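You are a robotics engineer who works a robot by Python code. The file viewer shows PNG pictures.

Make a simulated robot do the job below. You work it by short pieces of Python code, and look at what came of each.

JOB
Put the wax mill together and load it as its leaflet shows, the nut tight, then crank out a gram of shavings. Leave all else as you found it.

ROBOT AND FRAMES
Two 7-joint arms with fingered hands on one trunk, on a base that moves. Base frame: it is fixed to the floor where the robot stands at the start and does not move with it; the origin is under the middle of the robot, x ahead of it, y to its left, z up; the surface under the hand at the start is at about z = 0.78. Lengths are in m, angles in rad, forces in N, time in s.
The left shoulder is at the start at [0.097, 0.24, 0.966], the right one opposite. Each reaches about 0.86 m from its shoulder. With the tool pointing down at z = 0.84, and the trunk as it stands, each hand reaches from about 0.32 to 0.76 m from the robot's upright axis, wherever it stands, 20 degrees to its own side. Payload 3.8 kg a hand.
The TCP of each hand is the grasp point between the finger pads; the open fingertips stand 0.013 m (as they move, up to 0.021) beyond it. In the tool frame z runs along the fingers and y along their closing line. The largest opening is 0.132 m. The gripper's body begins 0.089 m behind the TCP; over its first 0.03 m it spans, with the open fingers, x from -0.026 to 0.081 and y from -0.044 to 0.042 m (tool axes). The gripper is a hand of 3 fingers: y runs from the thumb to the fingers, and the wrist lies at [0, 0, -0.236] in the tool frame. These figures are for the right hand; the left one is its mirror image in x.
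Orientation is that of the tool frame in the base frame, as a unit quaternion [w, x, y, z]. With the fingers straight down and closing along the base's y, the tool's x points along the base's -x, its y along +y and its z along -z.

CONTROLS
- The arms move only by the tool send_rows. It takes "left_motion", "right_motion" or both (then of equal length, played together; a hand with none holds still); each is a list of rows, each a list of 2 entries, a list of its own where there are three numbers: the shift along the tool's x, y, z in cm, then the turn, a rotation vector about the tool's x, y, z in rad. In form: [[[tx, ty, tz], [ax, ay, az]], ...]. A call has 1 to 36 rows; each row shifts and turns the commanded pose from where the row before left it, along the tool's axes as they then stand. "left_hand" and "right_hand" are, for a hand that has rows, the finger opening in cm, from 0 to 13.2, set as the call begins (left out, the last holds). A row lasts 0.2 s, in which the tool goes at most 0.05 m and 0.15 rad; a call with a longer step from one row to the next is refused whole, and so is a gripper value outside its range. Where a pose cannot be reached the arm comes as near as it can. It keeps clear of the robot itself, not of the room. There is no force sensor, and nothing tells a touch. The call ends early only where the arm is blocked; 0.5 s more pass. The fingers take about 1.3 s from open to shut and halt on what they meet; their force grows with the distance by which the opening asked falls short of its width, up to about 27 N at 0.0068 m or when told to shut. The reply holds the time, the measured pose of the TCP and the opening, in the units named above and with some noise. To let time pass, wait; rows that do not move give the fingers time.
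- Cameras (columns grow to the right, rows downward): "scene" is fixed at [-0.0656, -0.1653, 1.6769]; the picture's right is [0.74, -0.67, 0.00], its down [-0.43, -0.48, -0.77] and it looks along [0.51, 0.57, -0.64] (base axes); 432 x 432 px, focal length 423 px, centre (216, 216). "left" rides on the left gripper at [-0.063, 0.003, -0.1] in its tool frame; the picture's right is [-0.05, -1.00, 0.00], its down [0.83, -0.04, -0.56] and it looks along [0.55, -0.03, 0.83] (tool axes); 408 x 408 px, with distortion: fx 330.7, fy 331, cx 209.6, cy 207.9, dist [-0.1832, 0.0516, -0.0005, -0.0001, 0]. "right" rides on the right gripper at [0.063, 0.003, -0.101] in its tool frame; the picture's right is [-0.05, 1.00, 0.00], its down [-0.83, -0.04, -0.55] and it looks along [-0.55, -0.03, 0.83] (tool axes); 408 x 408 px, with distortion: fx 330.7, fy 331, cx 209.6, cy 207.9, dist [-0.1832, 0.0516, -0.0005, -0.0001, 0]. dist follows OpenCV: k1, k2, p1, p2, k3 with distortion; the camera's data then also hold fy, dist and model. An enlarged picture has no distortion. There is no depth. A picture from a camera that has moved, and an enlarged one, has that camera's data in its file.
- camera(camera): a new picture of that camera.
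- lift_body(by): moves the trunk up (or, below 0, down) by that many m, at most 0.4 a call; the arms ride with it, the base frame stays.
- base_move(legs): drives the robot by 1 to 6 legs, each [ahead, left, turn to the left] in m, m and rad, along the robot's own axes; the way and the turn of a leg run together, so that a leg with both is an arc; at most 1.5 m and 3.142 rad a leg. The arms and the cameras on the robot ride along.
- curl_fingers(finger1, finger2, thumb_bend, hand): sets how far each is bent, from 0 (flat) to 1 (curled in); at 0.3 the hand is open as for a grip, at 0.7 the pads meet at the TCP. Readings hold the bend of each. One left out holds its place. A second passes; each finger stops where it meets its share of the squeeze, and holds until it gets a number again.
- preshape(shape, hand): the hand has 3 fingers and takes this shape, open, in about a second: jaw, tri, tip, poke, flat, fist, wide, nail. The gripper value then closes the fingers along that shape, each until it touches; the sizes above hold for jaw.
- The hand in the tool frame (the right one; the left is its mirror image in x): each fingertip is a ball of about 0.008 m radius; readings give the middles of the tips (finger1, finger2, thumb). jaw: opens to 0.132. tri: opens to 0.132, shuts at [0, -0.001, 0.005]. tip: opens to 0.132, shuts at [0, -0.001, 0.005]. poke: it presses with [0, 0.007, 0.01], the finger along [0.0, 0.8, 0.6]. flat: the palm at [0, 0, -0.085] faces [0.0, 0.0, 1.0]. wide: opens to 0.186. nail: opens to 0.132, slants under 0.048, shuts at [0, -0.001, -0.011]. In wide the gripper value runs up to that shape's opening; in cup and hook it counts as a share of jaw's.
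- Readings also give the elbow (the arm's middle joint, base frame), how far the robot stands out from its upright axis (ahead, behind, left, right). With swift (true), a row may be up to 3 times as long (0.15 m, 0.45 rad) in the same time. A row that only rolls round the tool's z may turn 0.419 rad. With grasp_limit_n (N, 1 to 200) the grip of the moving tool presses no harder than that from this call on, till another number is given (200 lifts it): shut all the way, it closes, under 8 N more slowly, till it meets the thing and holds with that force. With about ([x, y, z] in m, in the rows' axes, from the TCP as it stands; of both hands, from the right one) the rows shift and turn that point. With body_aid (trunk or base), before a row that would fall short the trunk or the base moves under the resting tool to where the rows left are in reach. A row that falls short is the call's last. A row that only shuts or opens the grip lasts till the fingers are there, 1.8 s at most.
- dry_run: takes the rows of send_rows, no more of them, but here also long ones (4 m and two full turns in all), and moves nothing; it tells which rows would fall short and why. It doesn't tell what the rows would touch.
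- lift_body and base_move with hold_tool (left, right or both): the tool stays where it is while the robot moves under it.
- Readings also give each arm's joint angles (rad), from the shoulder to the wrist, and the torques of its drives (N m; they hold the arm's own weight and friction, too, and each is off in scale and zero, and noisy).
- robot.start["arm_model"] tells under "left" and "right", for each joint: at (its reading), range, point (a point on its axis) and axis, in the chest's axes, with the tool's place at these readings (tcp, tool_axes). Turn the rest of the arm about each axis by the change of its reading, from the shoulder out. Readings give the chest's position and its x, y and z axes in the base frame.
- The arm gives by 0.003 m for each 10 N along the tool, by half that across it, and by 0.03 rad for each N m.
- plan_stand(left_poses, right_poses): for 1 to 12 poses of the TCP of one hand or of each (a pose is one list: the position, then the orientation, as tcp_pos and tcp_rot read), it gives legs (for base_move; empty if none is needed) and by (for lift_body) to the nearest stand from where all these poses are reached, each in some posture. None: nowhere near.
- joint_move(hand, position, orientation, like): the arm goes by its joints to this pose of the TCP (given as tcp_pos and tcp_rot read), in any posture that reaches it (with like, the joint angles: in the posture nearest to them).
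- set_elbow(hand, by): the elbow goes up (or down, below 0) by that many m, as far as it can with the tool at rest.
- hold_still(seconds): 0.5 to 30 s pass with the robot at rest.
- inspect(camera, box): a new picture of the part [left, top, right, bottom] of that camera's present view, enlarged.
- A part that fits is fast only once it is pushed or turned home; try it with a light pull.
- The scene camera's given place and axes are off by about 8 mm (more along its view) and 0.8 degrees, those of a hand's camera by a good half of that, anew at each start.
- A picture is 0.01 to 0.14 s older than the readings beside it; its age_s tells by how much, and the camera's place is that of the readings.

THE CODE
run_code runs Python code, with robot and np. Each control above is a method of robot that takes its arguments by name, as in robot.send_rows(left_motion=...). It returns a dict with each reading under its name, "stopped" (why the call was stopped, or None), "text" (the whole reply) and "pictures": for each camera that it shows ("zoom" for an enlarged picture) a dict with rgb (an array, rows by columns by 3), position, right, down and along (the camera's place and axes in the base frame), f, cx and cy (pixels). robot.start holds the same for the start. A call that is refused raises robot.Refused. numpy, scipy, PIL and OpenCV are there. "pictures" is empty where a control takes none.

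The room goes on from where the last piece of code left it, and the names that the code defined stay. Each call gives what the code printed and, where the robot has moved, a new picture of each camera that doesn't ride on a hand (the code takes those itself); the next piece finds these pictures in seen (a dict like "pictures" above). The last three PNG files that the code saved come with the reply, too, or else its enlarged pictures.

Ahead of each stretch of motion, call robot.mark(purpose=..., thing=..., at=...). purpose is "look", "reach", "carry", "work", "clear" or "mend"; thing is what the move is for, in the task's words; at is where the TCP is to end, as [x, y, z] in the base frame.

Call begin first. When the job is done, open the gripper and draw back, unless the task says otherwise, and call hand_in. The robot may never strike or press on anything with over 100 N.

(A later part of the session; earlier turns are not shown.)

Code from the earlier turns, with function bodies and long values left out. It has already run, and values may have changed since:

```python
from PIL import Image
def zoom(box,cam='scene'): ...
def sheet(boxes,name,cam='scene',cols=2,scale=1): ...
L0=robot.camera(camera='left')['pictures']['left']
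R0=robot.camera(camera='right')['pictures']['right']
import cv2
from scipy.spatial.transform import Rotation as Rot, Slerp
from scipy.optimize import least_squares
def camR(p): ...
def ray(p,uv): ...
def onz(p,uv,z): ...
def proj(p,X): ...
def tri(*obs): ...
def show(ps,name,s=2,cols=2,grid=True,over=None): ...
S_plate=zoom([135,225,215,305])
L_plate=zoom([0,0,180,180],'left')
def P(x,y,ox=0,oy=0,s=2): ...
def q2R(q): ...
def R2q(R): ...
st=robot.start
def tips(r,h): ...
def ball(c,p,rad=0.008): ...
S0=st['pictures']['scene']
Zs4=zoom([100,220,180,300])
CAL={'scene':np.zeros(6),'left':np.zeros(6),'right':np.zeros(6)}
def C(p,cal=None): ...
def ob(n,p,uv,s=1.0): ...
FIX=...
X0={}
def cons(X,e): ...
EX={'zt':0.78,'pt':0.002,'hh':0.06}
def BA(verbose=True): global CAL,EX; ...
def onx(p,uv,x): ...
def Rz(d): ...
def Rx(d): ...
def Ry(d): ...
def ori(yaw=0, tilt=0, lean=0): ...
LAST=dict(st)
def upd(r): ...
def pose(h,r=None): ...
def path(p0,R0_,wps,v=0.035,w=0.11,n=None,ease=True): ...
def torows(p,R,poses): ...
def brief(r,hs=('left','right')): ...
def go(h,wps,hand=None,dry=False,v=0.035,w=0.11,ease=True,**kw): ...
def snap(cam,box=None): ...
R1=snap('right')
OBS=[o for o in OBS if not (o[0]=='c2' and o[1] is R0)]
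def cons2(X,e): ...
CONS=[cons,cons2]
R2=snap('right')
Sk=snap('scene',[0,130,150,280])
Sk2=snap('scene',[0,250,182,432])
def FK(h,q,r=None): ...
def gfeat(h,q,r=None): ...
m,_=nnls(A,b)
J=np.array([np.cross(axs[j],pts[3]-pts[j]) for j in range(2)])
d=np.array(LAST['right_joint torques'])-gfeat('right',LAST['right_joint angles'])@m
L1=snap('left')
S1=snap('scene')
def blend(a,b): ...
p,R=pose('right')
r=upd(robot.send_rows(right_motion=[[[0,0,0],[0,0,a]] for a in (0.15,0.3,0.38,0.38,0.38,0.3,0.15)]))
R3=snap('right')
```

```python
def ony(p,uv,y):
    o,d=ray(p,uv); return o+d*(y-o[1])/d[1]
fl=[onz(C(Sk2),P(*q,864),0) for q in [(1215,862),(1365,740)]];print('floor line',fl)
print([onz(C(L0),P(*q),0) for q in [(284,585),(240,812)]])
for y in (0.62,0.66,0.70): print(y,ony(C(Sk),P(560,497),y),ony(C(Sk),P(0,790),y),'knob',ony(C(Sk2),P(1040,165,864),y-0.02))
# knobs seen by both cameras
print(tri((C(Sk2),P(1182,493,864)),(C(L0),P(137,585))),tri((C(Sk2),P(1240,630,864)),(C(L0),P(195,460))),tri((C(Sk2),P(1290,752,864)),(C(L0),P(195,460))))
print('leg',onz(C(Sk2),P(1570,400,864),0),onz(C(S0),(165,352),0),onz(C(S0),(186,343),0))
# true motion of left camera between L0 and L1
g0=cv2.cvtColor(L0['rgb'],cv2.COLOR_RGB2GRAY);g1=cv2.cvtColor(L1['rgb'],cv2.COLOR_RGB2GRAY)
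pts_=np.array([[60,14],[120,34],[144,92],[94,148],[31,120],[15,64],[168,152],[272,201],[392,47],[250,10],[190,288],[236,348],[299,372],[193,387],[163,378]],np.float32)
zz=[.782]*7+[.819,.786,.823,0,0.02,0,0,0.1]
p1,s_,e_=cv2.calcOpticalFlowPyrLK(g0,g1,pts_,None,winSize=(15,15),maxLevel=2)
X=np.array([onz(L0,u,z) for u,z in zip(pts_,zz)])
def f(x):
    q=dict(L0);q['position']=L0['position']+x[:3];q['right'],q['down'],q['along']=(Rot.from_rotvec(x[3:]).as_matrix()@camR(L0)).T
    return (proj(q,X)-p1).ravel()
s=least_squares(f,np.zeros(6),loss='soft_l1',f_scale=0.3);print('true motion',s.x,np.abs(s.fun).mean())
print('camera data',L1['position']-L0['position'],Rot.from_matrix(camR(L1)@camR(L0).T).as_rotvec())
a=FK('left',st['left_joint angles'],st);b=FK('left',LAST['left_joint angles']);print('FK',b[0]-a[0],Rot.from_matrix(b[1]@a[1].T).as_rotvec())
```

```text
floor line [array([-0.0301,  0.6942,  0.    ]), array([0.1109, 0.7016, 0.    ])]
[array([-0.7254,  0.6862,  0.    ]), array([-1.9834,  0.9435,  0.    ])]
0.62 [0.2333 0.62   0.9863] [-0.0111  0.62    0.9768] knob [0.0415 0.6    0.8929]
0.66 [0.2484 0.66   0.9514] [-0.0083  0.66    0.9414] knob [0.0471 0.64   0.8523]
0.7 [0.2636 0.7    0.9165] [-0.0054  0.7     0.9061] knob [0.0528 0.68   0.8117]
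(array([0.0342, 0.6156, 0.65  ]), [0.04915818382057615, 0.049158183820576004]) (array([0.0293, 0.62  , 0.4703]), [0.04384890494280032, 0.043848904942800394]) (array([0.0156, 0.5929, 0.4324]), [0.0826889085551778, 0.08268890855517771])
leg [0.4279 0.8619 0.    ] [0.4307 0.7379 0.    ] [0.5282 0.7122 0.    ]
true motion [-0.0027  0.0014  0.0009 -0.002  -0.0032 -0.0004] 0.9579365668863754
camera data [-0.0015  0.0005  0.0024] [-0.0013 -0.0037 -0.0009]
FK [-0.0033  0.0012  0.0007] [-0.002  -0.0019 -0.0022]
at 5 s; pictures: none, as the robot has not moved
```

```python
robot.mark(purpose='mend',thing='free the right elbow; stand in front of the mill',at=[0.44,0.04,0.87])
r=upd(robot.base_move(legs=[[-0.02,0.15,0]])); print(r['text'])
R4=snap('right');L2=snap('left'); show([L2,R4],'a.png')
d=np.array(LAST['right_joint torques'])-gfeat('right',LAST['right_joint angles'])@m;print('resid',d)
```

```text
time: 7.7
left_tcp_pos: [0.3628, 0.5972, 0.9387]
left_tcp_rot: [-0.001, 0.0, 1.0, -0.001]
left_grip_width: 0.1319
left_shape: jaw
left_bend: [0.3, 0.3, 0.3]
left_fingertips: [[-0.0123, 0.0733, 0.0051], [0.0121, 0.0734, 0.0051], [0.0001, -0.0747, 0.0042]]
left_joint angles: [1.117, 2.423, -0.492, 1.899, -0.845, 1.485, -1.381]
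left_joint torques: [3.4, 8.67, 4.41, -4.56, 0.09, -0.09, -0.04]
left_elbow: [0.0618, 0.6304, 1.1823]
right_tcp_pos: [0.4442, 0.0364, 0.8668]
right_tcp_rot: [0.086, -0.019, 0.996, 0.02]
right_grip_width: 0.0498
right_shape: jaw
right_bend: [0.55, 0.55, 0.55]
right_fingertips: [[0.0123, 0.0331, 0.0045], [-0.0124, 0.0331, 0.0044], [-0.0003, -0.0344, 0.004]]
right_joint angles: [2.129, 1.162, -1.066, 2.122, 1.693, -1.682, -0.143]
right_joint torques: [11.98, 3.05, 6.15, -2.87, -0.14, 0.06, 0.03]
right_elbow: [0.348, -0.2611, 1.0411]
trunk travel left (down, up): [-0.275, 0.206]
robot x, y, heading: [-0.0206, 0.147, -0.003]
stands out: [0.484, 0.294, 0.554, 0.478]
chest position: [0.0379, 0.1499, 0.9789]
chest axes: [[0.8298, -0.0003, -0.5581], [0.0001, 1.0, -0.0002], [0.5581, 0.0001, 0.8298]]
resid [-0.3894 -0.0217  0.1634 -1.2833 -0.14    0.06    0.03  ]
at 8 s; pictures: scene, a.png
```

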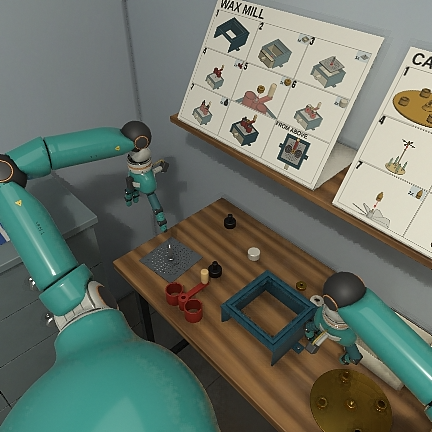

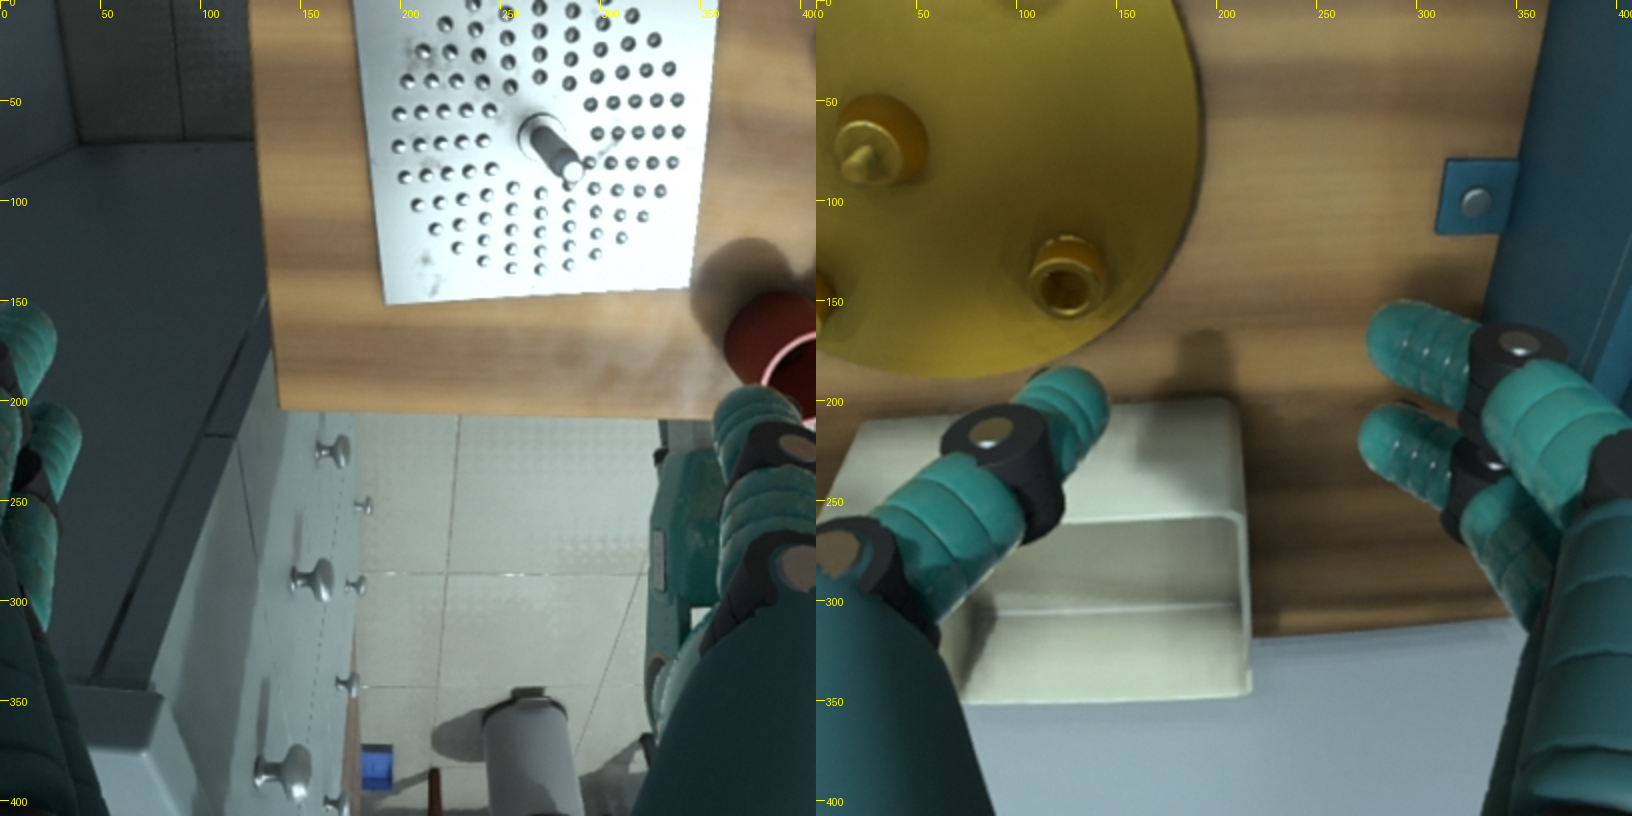

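```python
CMD={h:pose(h) for h in ('left','right')}
HIST={'left':[],'right':[]}
def note_err(h):
    p,R=pose(h); e=np.r_[p-CMD[h][0],Rot.from_matrix(R@CMD[h][1].T).as_rotvec()]; HIST[h].append(e); return e
def go2(moves,hands=None,dry=False,v=0.035,w=0.11,ease=True,quiet=False,**kw):
    ps={h:path(*CMD[h],wp,v,w,ease=ease) for h,wp in moves.items()}
    N=max(len(x) for x in ps.values())
    ps={h:(ps[h] if len(ps[h])==N else path(*CMD[h],moves[h],v,w,n=N,ease=ease)) for h in moves}
    return play(ps,hands,dry,quiet,**kw)
def play(ps,hands=None,dry=False,quiet=False,**kw):
    a={h+'_motion':torows(*CMD[h],ps[h]) for h in ps}
    if dry: r=robot.dry_run(**a); print(len(list(ps.values())[0]),r['text']); return r
    for h,x in (hands or {}).items():
        if x is not None: a[h+'_hand']=x
    r=upd(robot.send_rows(**a,**kw))
    for h in ps:
        CMD[h]=pose(h) if r['stopped'] else ps[h][-1]
    if r['stopped']: print(r['text'])
    if not quiet or r['stopped']:
        brief(r,tuple(ps))
        for h in ps: print('    err',note_err(h),'tau resid',np.round(np.array(LAST[h+'_joint torques'])-gfeat(h,LAST[h+'_joint angles'])@m,1))
    return r
def go(h,wps,hand=None,**kw): return go2({h:wps},{h:hand},**kw)
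def snap(cam,box=None):
    r=robot.camera(camera=cam) if box is None else robot.inspect(camera=cam,box=[int(round(b)) for b in box])
    p=r['pictures'][cam if box is None else 'zoom']; p['cam']=cam
    if cam!='scene': p['tcp']=pose(cam); p['cmd']=CMD[cam]; p['fk']=FK(cam,LAST[cam+'_joint angles'])[:2]
    return p
R4a=snap('right',[230,40,400,210]);R4b=snap('right',[0,40,170,210]);R4c=snap('right',[60,180,260,380]);L2a=snap('left',[175,0,375,200]);L2b=snap('left',[100,100,260,260])
robot.mark(purpose='look',thing='what the right elbow touched',at=[0.42,0.0,0.92])
r=go('right',[([0.42,0.0,0.92],ori(-60,35))],w=0.14)
R5=snap('right'); show([R5],'a.png',s=2.5)
```

```text
t 10.3 stopped None
  right [0.4184 0.0002 0.9201] z [ 0.2864 -0.4959 -0.8198] x [-0.4097  0.7101 -0.5727] w 0.0498 el [0.3452, -0.176, 1.1609] 
    q [2.684, 0.965, -1.602, 2.122, 1.806, -1.902, 1.087] tau [11.46, 2.28, 5.54, -4.04, -0.2, -0.5, -0.05]
    err [-0.0016  0.0002  0.0001  0.0011  0.0003 -0.0001] tau resid [-0.3 -0.1  0.1 -1.1 -0.2 -0.5 -0. ]
at 10 s; pictures: scene, a.png
```

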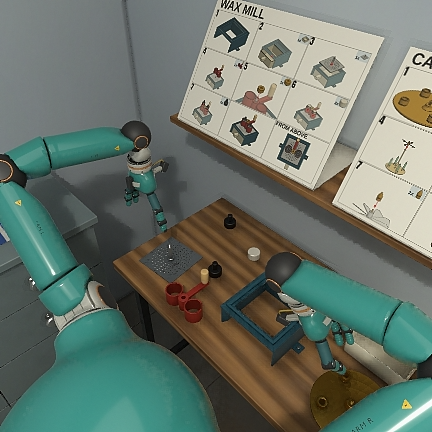

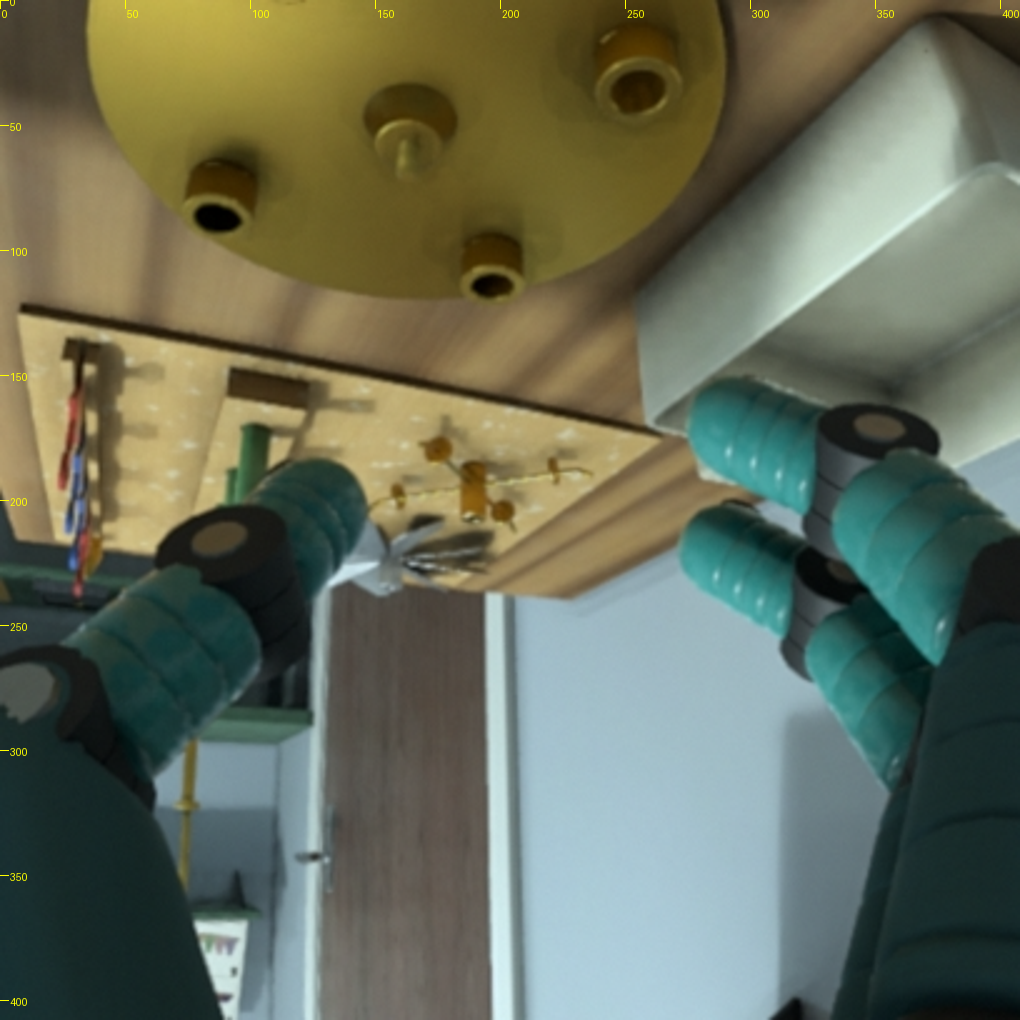

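```python
R5a=snap('right',[0,220,188,408]);R5b=snap('right',[0,100,160,260]);R5c=snap('right',[120,130,280,290]);R5d=snap('right',[60,0,290,230])
def flip(p):
    q=dict(p);q['rgb']=p['rgb'][::-1,::-1].copy();return q
show([flip(R5a),flip(R5b),flip(R5c)],'a.png',grid=False,cols=3,s=1.6)
show([R5d],'b.png')
for uv in [(76,300),(75,322),(73,355)]:
    print([ony(C(R5),uv,y) for y in (-0.35,-0.42,-0.5)])
print([onz(C(R5),uv,0.788) for uv in [(8,125),(22,216),(264,174),(190,232)]],onz(C(R5),(230,239),0.78))
```

```text
[array([ 0.4092, -0.35  ,  0.934 ]), array([ 0.4158, -0.42  ,  0.9281]), array([ 0.4233, -0.5   ,  0.9213])]
[array([ 0.4103, -0.35  ,  0.9619]), array([ 0.417 , -0.42  ,  0.9603]), array([ 0.4247, -0.5   ,  0.9584])]
[array([ 0.4108, -0.35  ,  1.0028]), array([ 0.4176, -0.42  ,  1.0074]), array([ 0.4254, -0.5   ,  1.0128])]
[array([ 0.3087, -0.2035,  0.788 ]), array([ 0.3148, -0.4911,  0.788 ]), array([ 0.5961, -0.1853,  0.788 ]), array([ 0.614 , -0.4463,  0.788 ])] [ 0.7237 -0.481   0.78  ]
at 10 s; pictures: a.png, b.png
```

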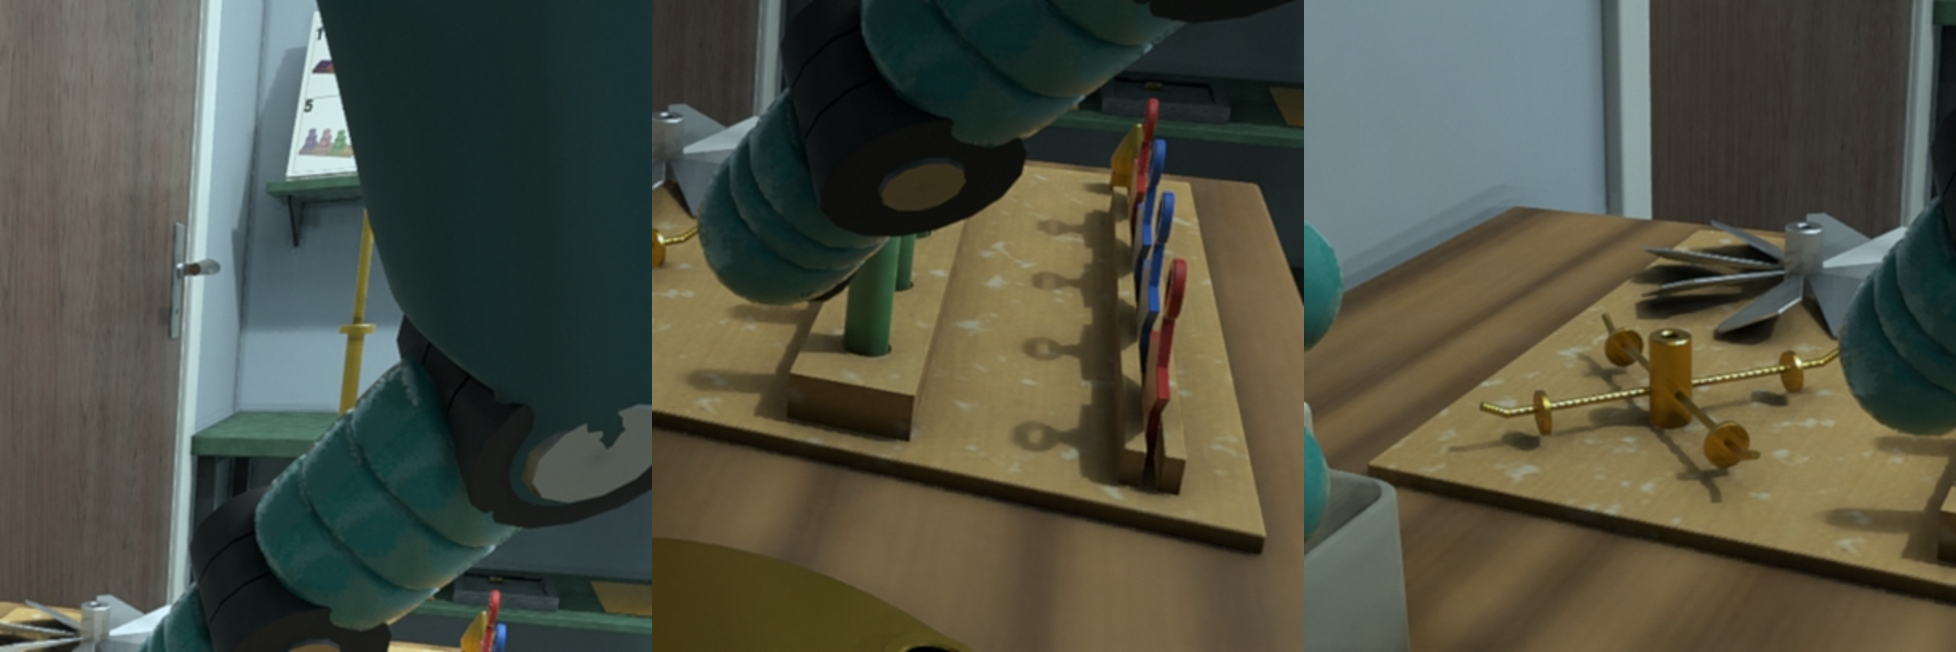

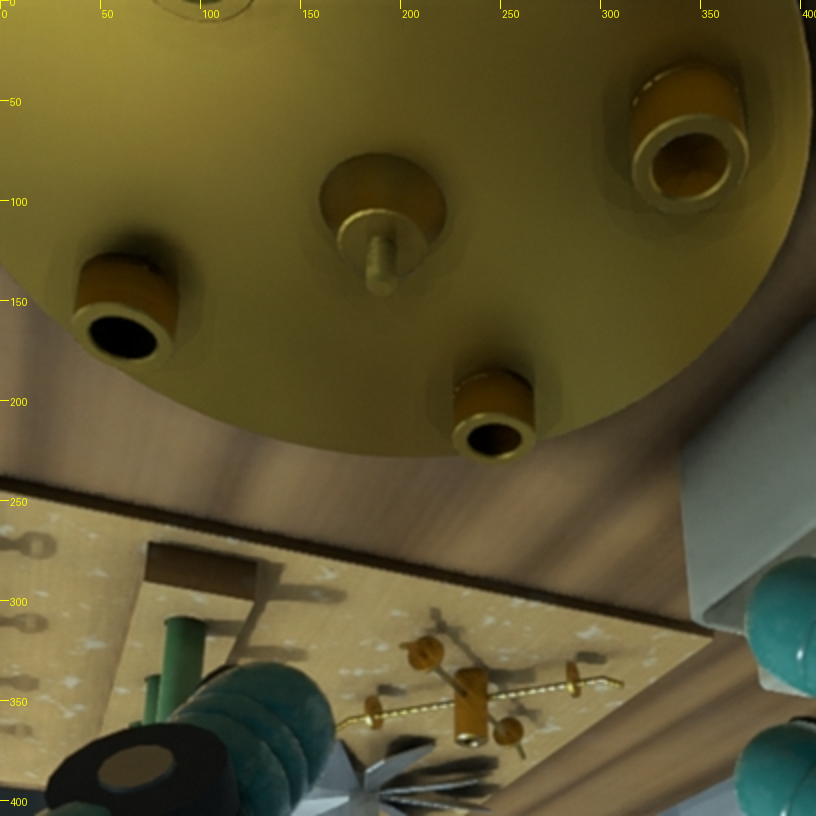

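```python
R5e=snap('right',[270,330,348,408]); show([R5e,R4a,R4b,R4c],'a.png'); show([L2a,L2b],'b.png')
print([onx(C(R5),uv,0.70) for uv in [(318,400),(310,407),(313,286)]])
R3a=R3
```

```text
[array([ 0.7   , -0.2348,  1.0647]), array([ 0.7   , -0.2505,  1.0758]), array([ 0.7   , -0.2274,  0.9155])]
at 10 s; pictures: a.png, b.png
```

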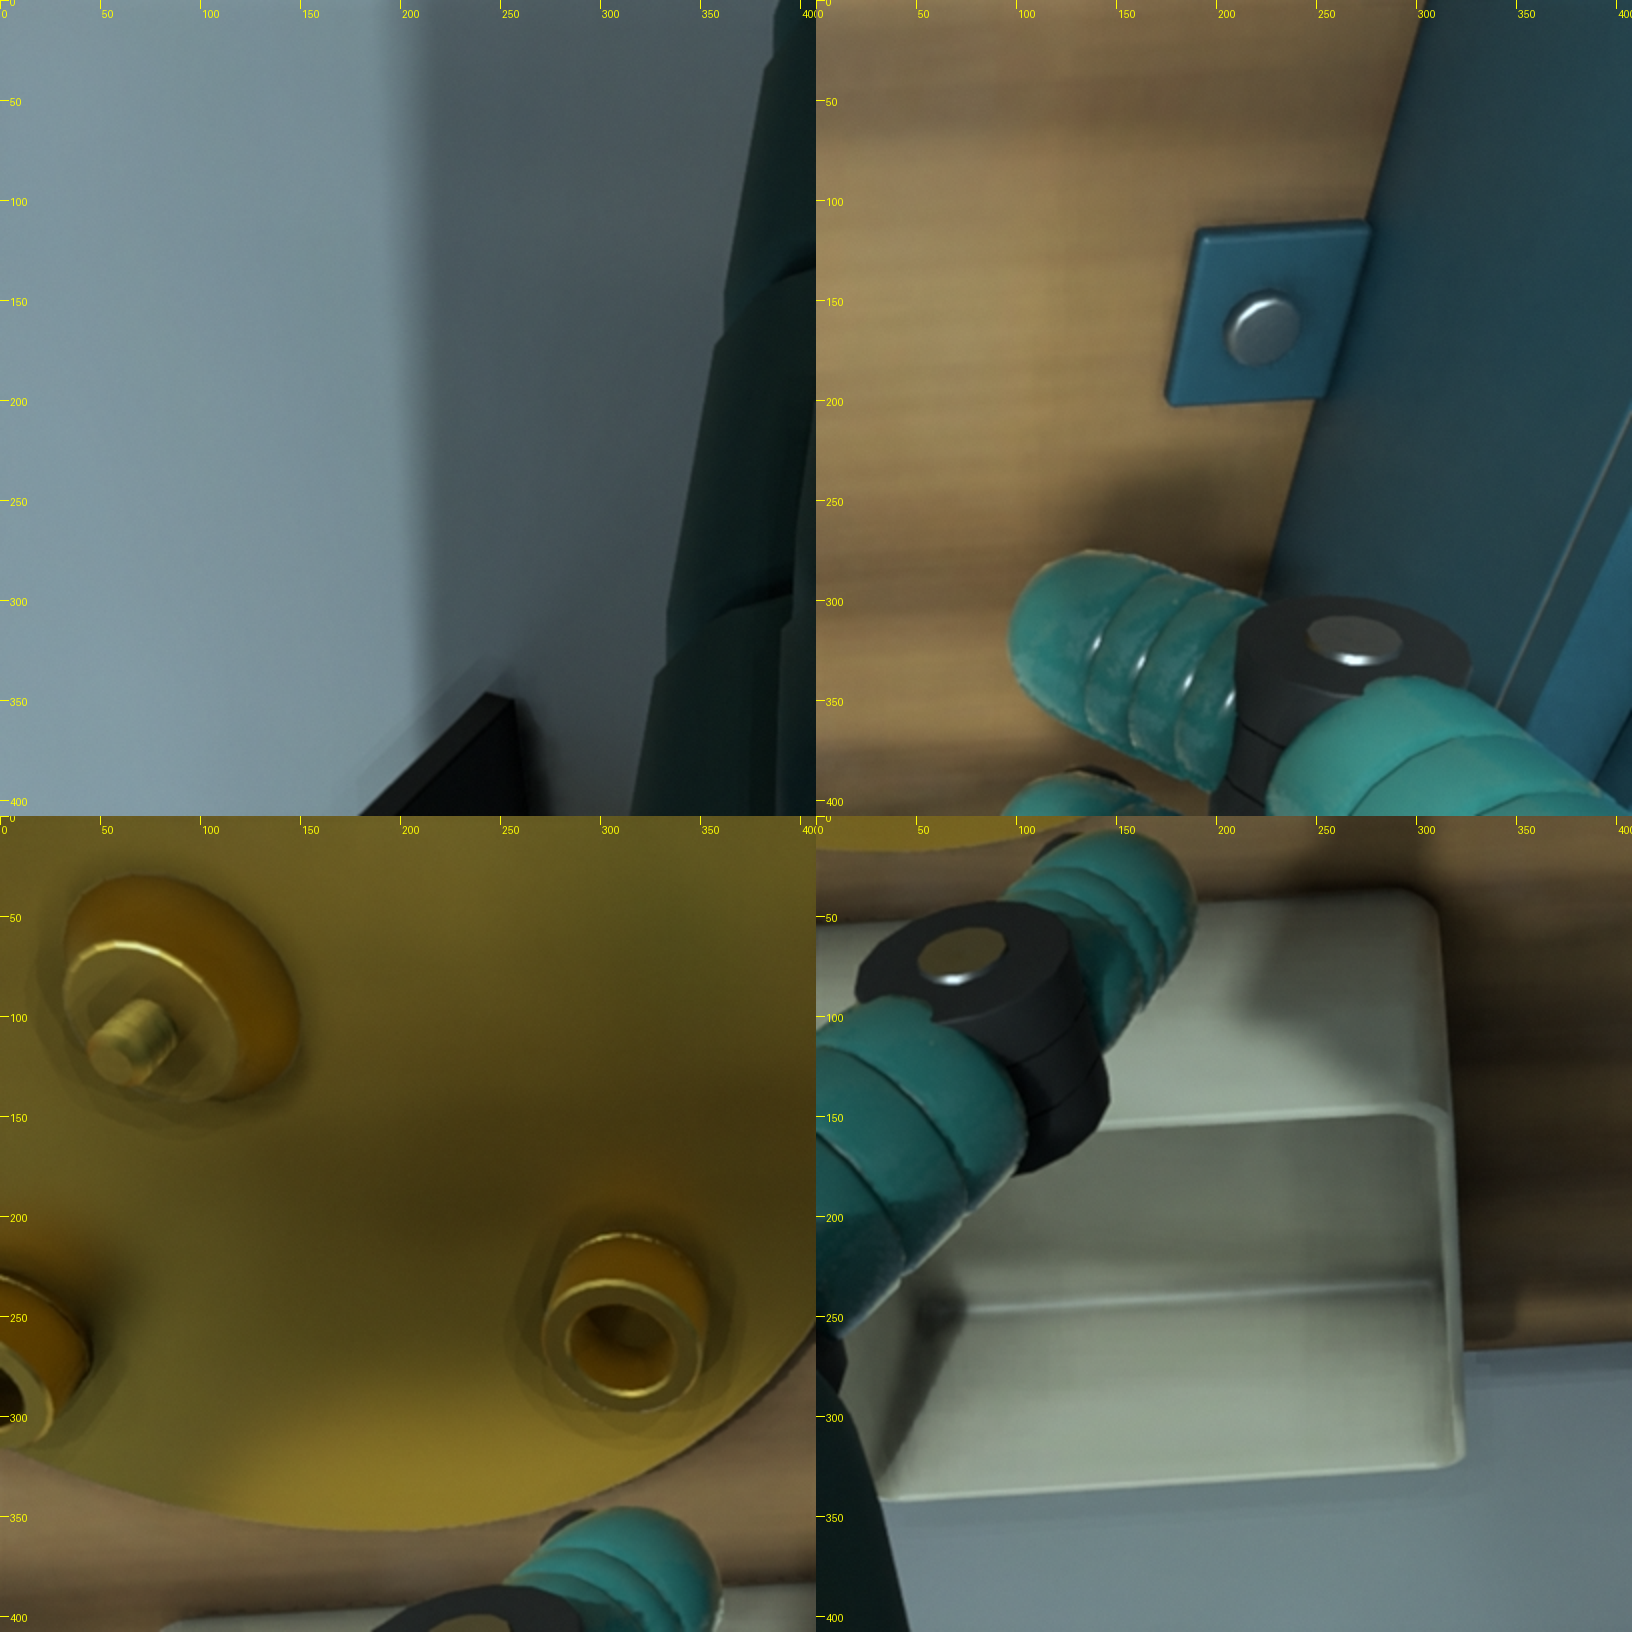

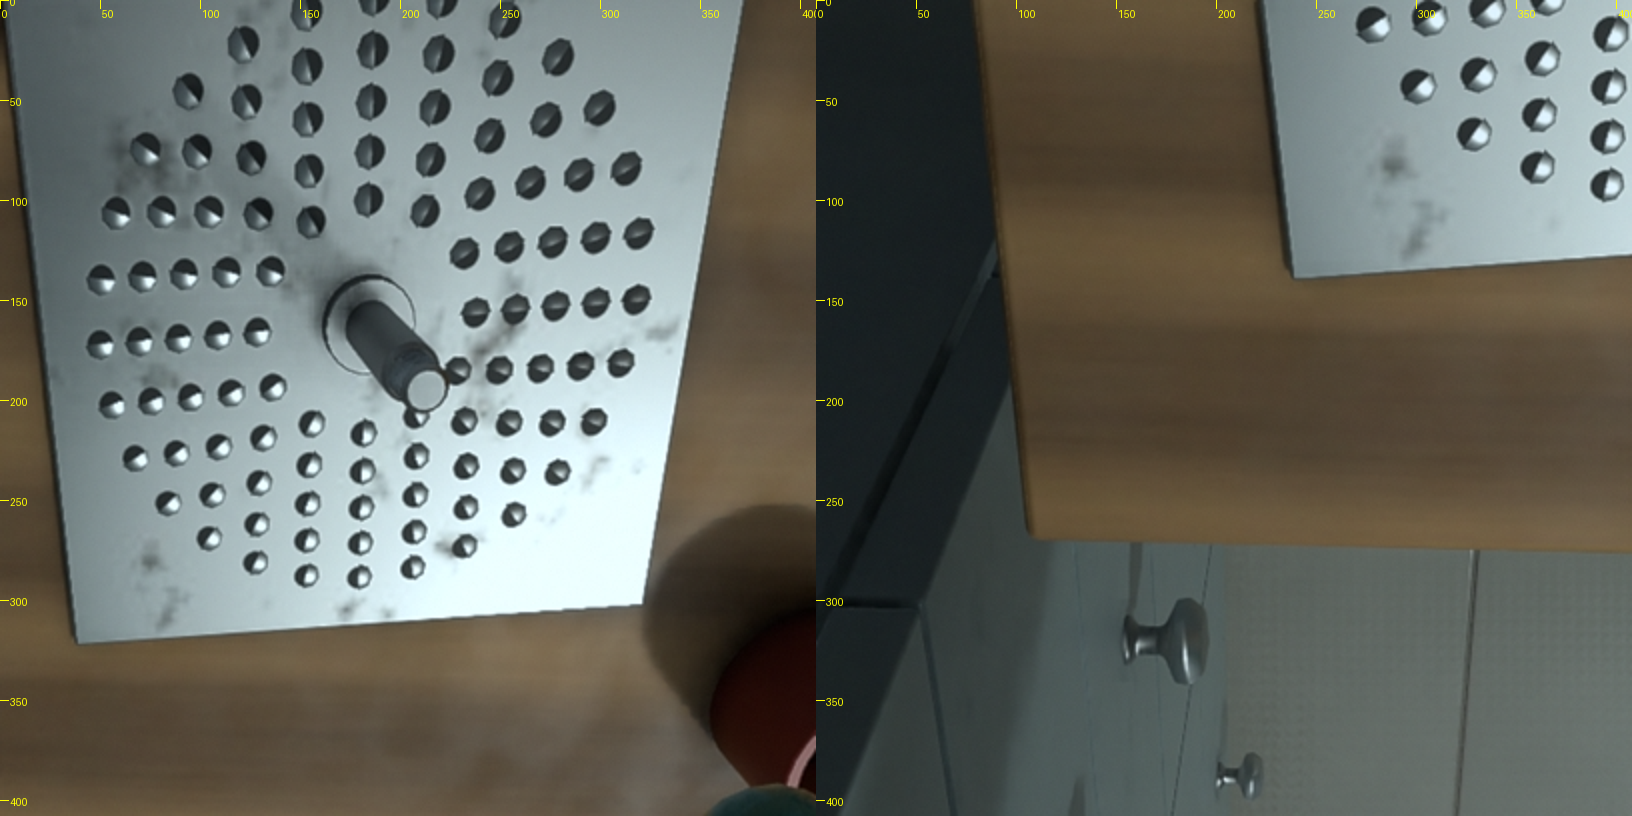

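```python
L0['tcp']=pose('left',st);R0['tcp']=pose('right',st)
R1['tcp']=(np.array([0.3853,-0.0996,0.9199]),q2R([0.001,-0.072,0.997,-0.001]))
R2['tcp']=(np.array([0.4603,-0.1124,0.8716]),q2R([0.092,-0.328,0.94,-0.009]))
L1['tcp']=(np.array([0.3801,0.448,0.9391]),q2R([0.002,0,1,-0.001]))
for n,p in dict(L0=L0,L1=L1,L2=L2a,R0=R0,R1=R1,R2=R2,R4=R4a,R5=R5).items():
    t,R=p['tcp']; print(n,R.T@(p['position']-t),(R.T@camR(p)).T.ravel())
print(R3['position'],R5['cmd'][0],R5['fk'][0],R5['tcp'][0])
```

```text
L0 [-0.0637  0.0039 -0.0997] [-0.0514 -0.9987  0.0002  0.8312 -0.0429 -0.5544  0.5536 -0.0284  0.8323]
L1 [-0.0635  0.0026 -0.1021] [-0.0505 -0.9987  0.0009  0.831  -0.0426 -0.5546  0.5539 -0.0272  0.8321]
L2 [-0.0626  0.0023 -0.101 ] [-0.05   -0.9987  0.0034  0.8324 -0.0436 -0.5525  0.5519 -0.0248  0.8335]
R0 [ 0.0619  0.004  -0.1007] [-0.05    0.9988  0.     -0.8319 -0.0416 -0.5534 -0.5527 -0.0277  0.8329]
R1 [ 0.0624  0.0034 -0.1016] [-0.053   0.9986 -0.0021 -0.8294 -0.0453 -0.5568 -0.5561 -0.0278  0.8306]
R2 [ 0.0613  0.0026 -0.1008] [-0.0524  0.9986 -0.0012 -0.8291 -0.0442 -0.5573 -0.5566 -0.0282  0.8303]
R4 [ 0.0618  0.0043 -0.1009] [-0.0543  0.9985 -0.0005 -0.8303 -0.0454 -0.5554 -0.5546 -0.0297  0.8316]
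R5 [ 0.0617  0.0041 -0.1021] [-0.05    0.9987  0.0019 -0.8303 -0.0405 -0.5558 -0.555  -0.0294  0.8313]
[ 0.3826 -0.114   0.9585] [0.42 0.   0.92] [ 0.4178 -0.0001  0.9194] [0.4184 0.0002 0.9201]
at 10 s; pictures: none, as the robot has not moved
```

```python
def orth(M):
    u,s,vt=np.linalg.svd(M); return u@vt
MNT={'left':(np.array([-0.0632,0.003,-0.1004]),orth(np.array([[-0.0508,-0.9987,0.0008],[0.8312,-0.043,-0.5542],[0.5535,-0.0275,0.8323]]).T)),
     'right':(np.array([0.0622,0.0034,-0.1012]),orth(np.array([[-0.0518,0.9986,-0.0003],[-0.8303,-0.0433,-0.5557],[-0.555,-0.0286,0.8313]]).T))}
STOP={}
def key(p): return (p['cam'],)+tuple(np.round(p['position'],4))
def stop(p):
    k=key(p)
    if k not in STOP or ('tcp' in p and not STOP[k]['f']):
        pos=np.array(p['position'],float);R=camR(p);f=False
        if 'tcp' in p:
            t,T=p['tcp'];mp,mR=MNT[p['cam']]; pos=(pos+t+T@mp)/2; R=orth(R+T@mR);f=True
        STOP[k]={'p':pos,'R':R,'f':f,'d':np.zeros(6)}
    return STOP[k]
for p in (L0,R0,R1,R2,L1,L2a,R4a,R5): stop(p)
def C(p,raw=False):
    c=CAL[p['cam']]; s=stop(p); q=dict(p); d=s['d']*(not raw)
    R=Rot.from_rotvec(d[:3]).as_matrix()@s['R']
    q['position']=s['p']+d[3:]+R@c[3:]; q['right'],q['down'],q['along']=(R@Rot.from_rotvec(c[:3]).as_matrix()).T; return q
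def tcp_of(p):
    s=stop(p);d=s['d'];R=Rot.from_rotvec(d[:3]).as_matrix()@s['R'];mp,mR=MNT[p['cam']];T=R@mR.T
    return s['p']+d[3:]-T@mp,T
def BA(verbose=True):
    global CAL,EX
    names=sorted({o[0] for o in OBS}-set(FIX))
    for n in names:
        if n not in X0:
            os_=[(C(o[1]),o[2]) for o in OBS if o[0]==n]
            X0[n]=tri(*os_)[0] if len({tuple(np.round(o[0]['position'],2)) for o in os_})>1 else onz(*os_[0],0.8)
    ek=list(EX); sk=sorted({key(o[1]) for o in OBS}); [stop(o[1]) for o in OBS]
    cams=['scene','left','right']; ne=len(ek); ns=len(sk)
    x0=np.r_[CAL['scene'],CAL['left'],CAL['right'],[EX[k] for k in ek],np.concatenate([STOP[k]['d'] for k in sk]),np.concatenate([X0[n] for n in names])]
    nrm=[];sg=[]
    for n,p,uv,s in OBS:
        o,d=ray(p,uv); c=d@camR(p); nrm.append(c[:2]/c[2]); sg.append(np.hypot(s/p['f'],0.0003 if p['cam']=='scene' else 0.0008))
    nrm=np.array(nrm);sg=np.array(sg)[:,None]
    si=np.array([sk.index(key(o[1])) for o in OBS]); ci=np.array([cams.index(k[0]) for k in sk])
    SR=np.array([STOP[k]['R'] for k in sk]);SP=np.array([STOP[k]['p'] for k in sk])
    ssd=np.array([[1e-5]*6 if k[0]=='scene' else ([.0015]*3+[.0006]*3 if STOP[k]['f'] else [.002]*3+[.0009]*3) for k in sk])
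    def un(x):
        cal=x[:18].reshape(3,6); e=dict(zip(ek,x[18:18+ne])); D=x[18+ne:18+ne+6*ns].reshape(-1,6)
        X=dict(zip(names,x[18+ne+6*ns:].reshape(-1,3))); X.update(FIX); return cal,e,D,X
    pri=np.array([[.012,.012,.012,.007,.007,.012],[.007,.007,.007,.004,.004,.006],[.007,.007,.007,.004,.004,.006]])
    def f(x):
        cal,e,D,X=un(x); R=Rot.from_rotvec(D[:,:3]).as_matrix()@SR
        pos=SP+D[:,3:]+np.einsum('nij,nj->ni',R,cal[ci,3:]); R=R@Rot.from_rotvec(cal[ci,:3]).as_matrix()
        W=np.array([X[o[0]] for o in OBS]); c=np.einsum('ni,nij->nj',W-pos[si],R[si])
        r=[((c[:,:2]/c[:,2:]-nrm)/sg).ravel(),(cal/pri).ravel(),(D/ssd).ravel()]
        for cn in CONS: r.append(np.array(cn(X,e),float))
        return np.concatenate(r)
    s=least_squares(f,x0,x_scale=0.001,loss='soft_l1',f_scale=2.0,max_nfev=40)
    cal,EX,D,X=un(s.x); CAL=dict(zip(cams,cal)); X0.update({n:X[n] for n in names})
    for k,d in zip(sk,D): STOP[k]['d']=d
    sd=np.sqrt(np.diag(np.linalg.pinv(s.jac.T@s.jac)))
    if verbose:
        print('cost',s.cost,len(s.fun),len(s.x))
        for i,k in enumerate(CAL): print(k,CAL[k],'sd',sd[6*i:6*i+6])
        print({k:(round(float(EX[k]),4),round(float(sd[18+i]),4)) for i,k in enumerate(ek)})
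        for i,o in enumerate(OBS):
            if np.abs(s.fun[2*i:2*i+2]).max()>2.5: print('  bad',o[0],key(o[1]),s.fun[2*i:2*i+2])
    b=18+ne+6*ns
    return {n:sd[b+3*i:b+3*i+3] for i,n in enumerate(names)}
ob('c4',R2,P(481,257),0.6);ob('cpin',R2,P(709,241),0.7);ob('board',R2,P(67,370),0.7)
ob('c4',R3,P(585,285,s=2.5),0.6);ob('c1',R3,P(967,275,s=2.5),0.6);ob('cpin',R3,P(826,89,s=2.5),0.7)
ob('ha',R3,P(404,677,s=2.5),0.8);ob('hb',R3,P(401,712,s=2.5),0.8);ob('hc',R3,P(413,753,s=2.5),0.8)
ob('screwR',R4a,P(1263,331,816),1.5);ob('c1',R4b,P(622,1349,0,816));ob('cpin',R4b,P(118,1059,0,816),1.5)
ob('d2',R4c,P(1447,1100,816,816),2);ob('d3',R4c,P(1467,1467,816,816),2)
ob('c3',R5d,P(123,335));ob('c4',R5d,P(495,437));ob('c1',R5d,P(690,164));ob('cpin',R5d,P(381,285),1.5);ob('board',R5d,P(712,637))
ob('pl_nl',L2a,P(79,643));ob('pl_nr',L2a,P(642,604));ob('post0',L2a,P(427,389))
ob('tcorner',L2b,P(1027,539,816),1.5);ob('tcorner',Zs4,P(1003,1316,864,864),2)
# teeth seen in all three views
for n,a,b,c in [('t1',(1433,656),(464,546),(317,510)),('t2',(1221,672),(256,562),(195,424)),('t3',(1509,337),(638,233),(580,401)),('t4',(969,252),(146,150),(288,247))]:
    print(n,onz(C(L_plate),P(*a,864),0.782),onz(C(L2a),P(*b),0.782),onz(C(S_plate),P(*c),0.782))
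def cons3(X,e): return [(X['tcorner'][2]-e['zt'])/0.001]
CONS=[cons,cons2,cons3]
sd=BA()
for n in X0: print(n,X0[n],sd[n])
zt=EX['zt']
```

```text
t1 [0.3441 0.5161 0.782 ] [0.3454 0.5173 0.782 ] [0.3441 0.5165 0.782 ]
t2 [0.3378 0.5619 0.782 ] [0.3391 0.5633 0.782 ] [0.3376 0.5622 0.782 ]
t3 [0.4081 0.4958 0.782 ] [0.4093 0.4967 0.782 ] [0.4192 0.5015 0.782 ]
t4 [0.4165 0.5919 0.782 ] [0.4176 0.593  0.782 ] [0.3945 0.5995 0.782 ]
cost 68.58529337019966 316 174
scene [-0.0167 -0.0099 -0.0065  0.0031  0.0026 -0.0108] sd [0.0033 0.003  0.0025 0.0032 0.0034 0.002 ]
left [ 0.0008  0.0101 -0.001   0.0043 -0.0044 -0.0056] sd [0.0053 0.0042 0.003  0.0021 0.0024 0.0014]
right [-0.0059 -0.0017  0.0002  0.0012 -0.0017 -0.0077] sd [0.0033 0.003  0.0025 0.0009 0.0011 0.001 ]
{'zt': (0.7811, 0.0023), 'pt': (0.0022, 0.0007), 'hh': (0.0667, 0.0007)}
  bad hfootR ('scene', np.float64(-0.0656), np.float64(-0.1653), np.float64(1.6769)) [2.7259 1.0471]
  bad htopBR ('right', np.float64(0.2418), np.float64(0.0138), np.float64(1.0372)) [-0.679  -2.5315]
  bad c2 ('scene', np.float64(-0.0656), np.float64(-0.1653), np.float64(1.6769)) [-0.4871  3.0379]
c1 [ 0.4594 -0.0074  0.8016] [0.0006 0.0006 0.0014]
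c2 [ 0.3719 -0.0096  0.8017] [0.0007 0.0006 0.0014]
cpin [ 0.4169 -0.0525  0.8079] [0.0006 0.0006 0.0014]
cupL0 [0.3127 0.4236 0.8196] [0.0013 0.0017 0.0022]
cupR0 [0.3158 0.3497 0.8196] [0.0012 0.0015 0.0022]
hfootBR [0.5247 0.1259 0.781 ] [0.0019 0.001  0.0023]
hfootL [0.3558 0.2899 0.7811] [0.0013 0.0013 0.0023]
hfootR [0.3618 0.122  0.7813] [0.0012 0.0009 0.0023]
htopBL [0.522  0.295  0.8479] [0.0017 0.0013 0.0022]
htopBR [0.5265 0.1256 0.8481] [0.0017 0.001  0.0022]
htopL [0.3527 0.2902 0.848 ] [0.0012 0.0013 0.0022]
htopR [0.3572 0.1208 0.8473] [0.0012 0.001  0.0022]
hub0 [0.314  0.3868 0.8206] [0.0013 0.0016 0.0023]
knob0 [0.3875 0.3898 0.8619] [0.0015 0.0017 0.0024]
pl_fl [0.4463 0.6185 0.7833] [0.0018 0.0023 0.0024]
pl_fr [0.4635 0.489  0.7833] [0.0017 0.0019 0.0024]
pl_nl [0.3168 0.6014 0.7832] [0.0015 0.0022 0.0023]
pl_nr [0.334  0.4719 0.7834] [0.0014 0.0018 0.0024]
post0 [0.3902 0.5452 0.8412] [0.0015 0.002  0.0022]
screwL [0.4364 0.3053 0.7885] [0.0015 0.0021 0.0026]
screwR [0.4422 0.111  0.7885] [0.0015 0.0011 0.0026]
w1 [0.4496 0.4198 0.8244] [0.0016 0.0018 0.0027]
board [ 0.5995 -0.1879  0.7874] [0.0016 0.0012 0.002 ]
c3 [ 0.3739 -0.0973  0.8016] [0.0007 0.0008 0.0014]
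c4 [ 0.4614 -0.0951  0.8014] [0.0006 0.0007 0.0014]
d1 [ 0.5247 -0.1044  0.8335] [0.0015 0.0009 0.0018]
d2 [0.5201 0.0413 0.8336] [0.0017 0.0008 0.0019]
d3 [0.6643 0.0452 0.8335] [0.0021 0.001  0.0018]
d4 [ 0.6689 -0.1005  0.8335] [0.0022 0.0012 0.0018]
ha [ 0.5863 -0.1481  0.8116] [0.0018 0.0011 0.002 ]
hb [ 0.5863 -0.148   0.8249] [0.0018 0.0011 0.0019]
hc [ 0.6099 -0.1473  0.8249] [0.002  0.0011 0.0019]
tcorner [0.259  0.6507 0.7805] [0.0017 0.0025 0.0025]
at 10 s; pictures: none, as the robot has not moved
```

```python
def clear_report(h):
    p,R,pts,axs=FK(h,LAST[h+'_joint angles']); out=[]
    seg=[pts[3]+(pts[5]-pts[3])*t for t in np.linspace(0,1,11)]
    def dshelf(c): return np.hypot(max(0.50-c[0],0),max(1.145-c[2],0))
    print('  elbow',pts[3],'wrist',pts[5],'forearm axis to shelf %.3f'%min(dshelf(c) for c in seg),'to rod %.3f'%min(np.hypot(c[0]-0.417,c[1]+0.42) for c in seg))
robot.mark(purpose='reach',thing='drawer',at=[0.598,-0.126,0.813])
r=go('right',[([0.49,-0.115,0.866],ori(75,10,5))],w=0.145)
clear_report('right')
R6=snap('right'); show([R6],'a.png')
```

```text
t 14.6 stopped None
  right [ 0.4886 -0.1137  0.8659] z [ 0.1328  0.1698 -0.9765] x [-0.2434 -0.9494 -0.1982] w 0.0498 el [0.2353, -0.3548, 1.0796] 
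    q [2.337, 1.639, -1.518, 1.965, 1.902, -1.375, -2.058] tau [9.18, 0.92, 6.37, -2.81, -0.1, 0.18, 0.03]
    err [-0.0014  0.0013 -0.0001  0.0028 -0.0013 -0.0052] tau resid [-0.9  0.1  0.  -1.  -0.1  0.2  0. ]
  elbow [ 0.2351 -0.3549  1.0808] wrist [ 0.4573 -0.1552  1.0969] forearm axis to shelf 0.064 to rod 0.170
at 15 s; pictures: scene, a.png
```

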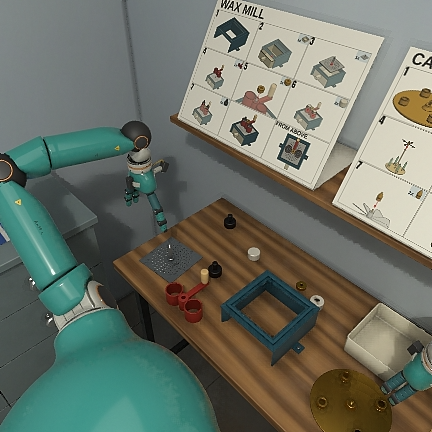

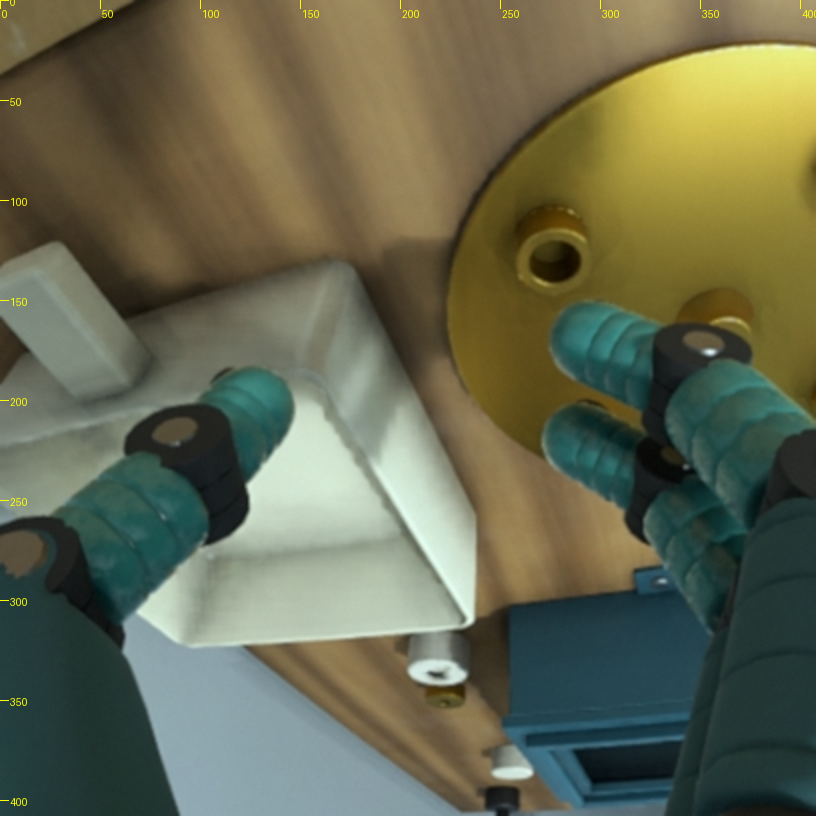

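```python
R6a=snap('right',[0,100,130,230]);R6b=snap('right',[190,270,328,408])
def box(c,sz,yaw=0):
    s=np.array(sz)/2; V=np.array([[a,b,d] for d in(-1,1) for a,b in[(-1,-1),(1,-1),(1,1),(-1,1)]])*s@Rz(yaw).T+c
    return [V[[0,1,2,3,0]],V[[4,5,6,7,4]]]+[V[[i,i+4]] for i in range(4)]
def circ(c,rad):
    t=np.linspace(0,2*np.pi,41); return np.array(c)+rad*np.c_[np.cos(t),np.sin(t),0*t]
ov=box([0.5975,-0.125,0.816],[0.02,0.045,0.018],1.8)+box([0.5945,-0.0296,0.8073],[0.1443,0.1458,0.0525],1.8)
robot.mark(purpose='reach',thing='drawer',at=[0.598,-0.126,0.813])
r=go('right',[([0.56,-0.129,0.854],ori(88,10,1.5)),([0.598,-0.130,0.846],ori(91.8,10))],v=0.03)
clear_report('right')
R7=snap('right');R7a=snap('right',[110,40,310,240])
show([C(R6a),C(R6b),C(R7),C(R7a)],'a.png',over=ov)
```

```text
t 16.1 stopped None
  right [ 0.5965 -0.1304  0.8452] z [-0.0082  0.1745 -0.9846] x [ 0.0291 -0.9842 -0.1747] w 0.0498 el [0.3226, -0.2852, 1.0638] 
    q [2.253, 1.295, -1.532, 1.307, 1.976, -1.52, -2.676] tau [14.1, 2.65, 6.46, -2.51, 0.05, 0.17, 0.02]
    err [-0.0015 -0.0004 -0.0008  0.001   0.0031 -0.0013] tau resid [-0.7 -0.2  0.1 -1.1  0.   0.2  0. ]
  elbow [ 0.3241 -0.2887  1.0635] wrist [ 0.5989 -0.1715  1.0783] forearm axis to shelf 0.067 to rod 0.157
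at 16 s; pictures: scene, a.png
```

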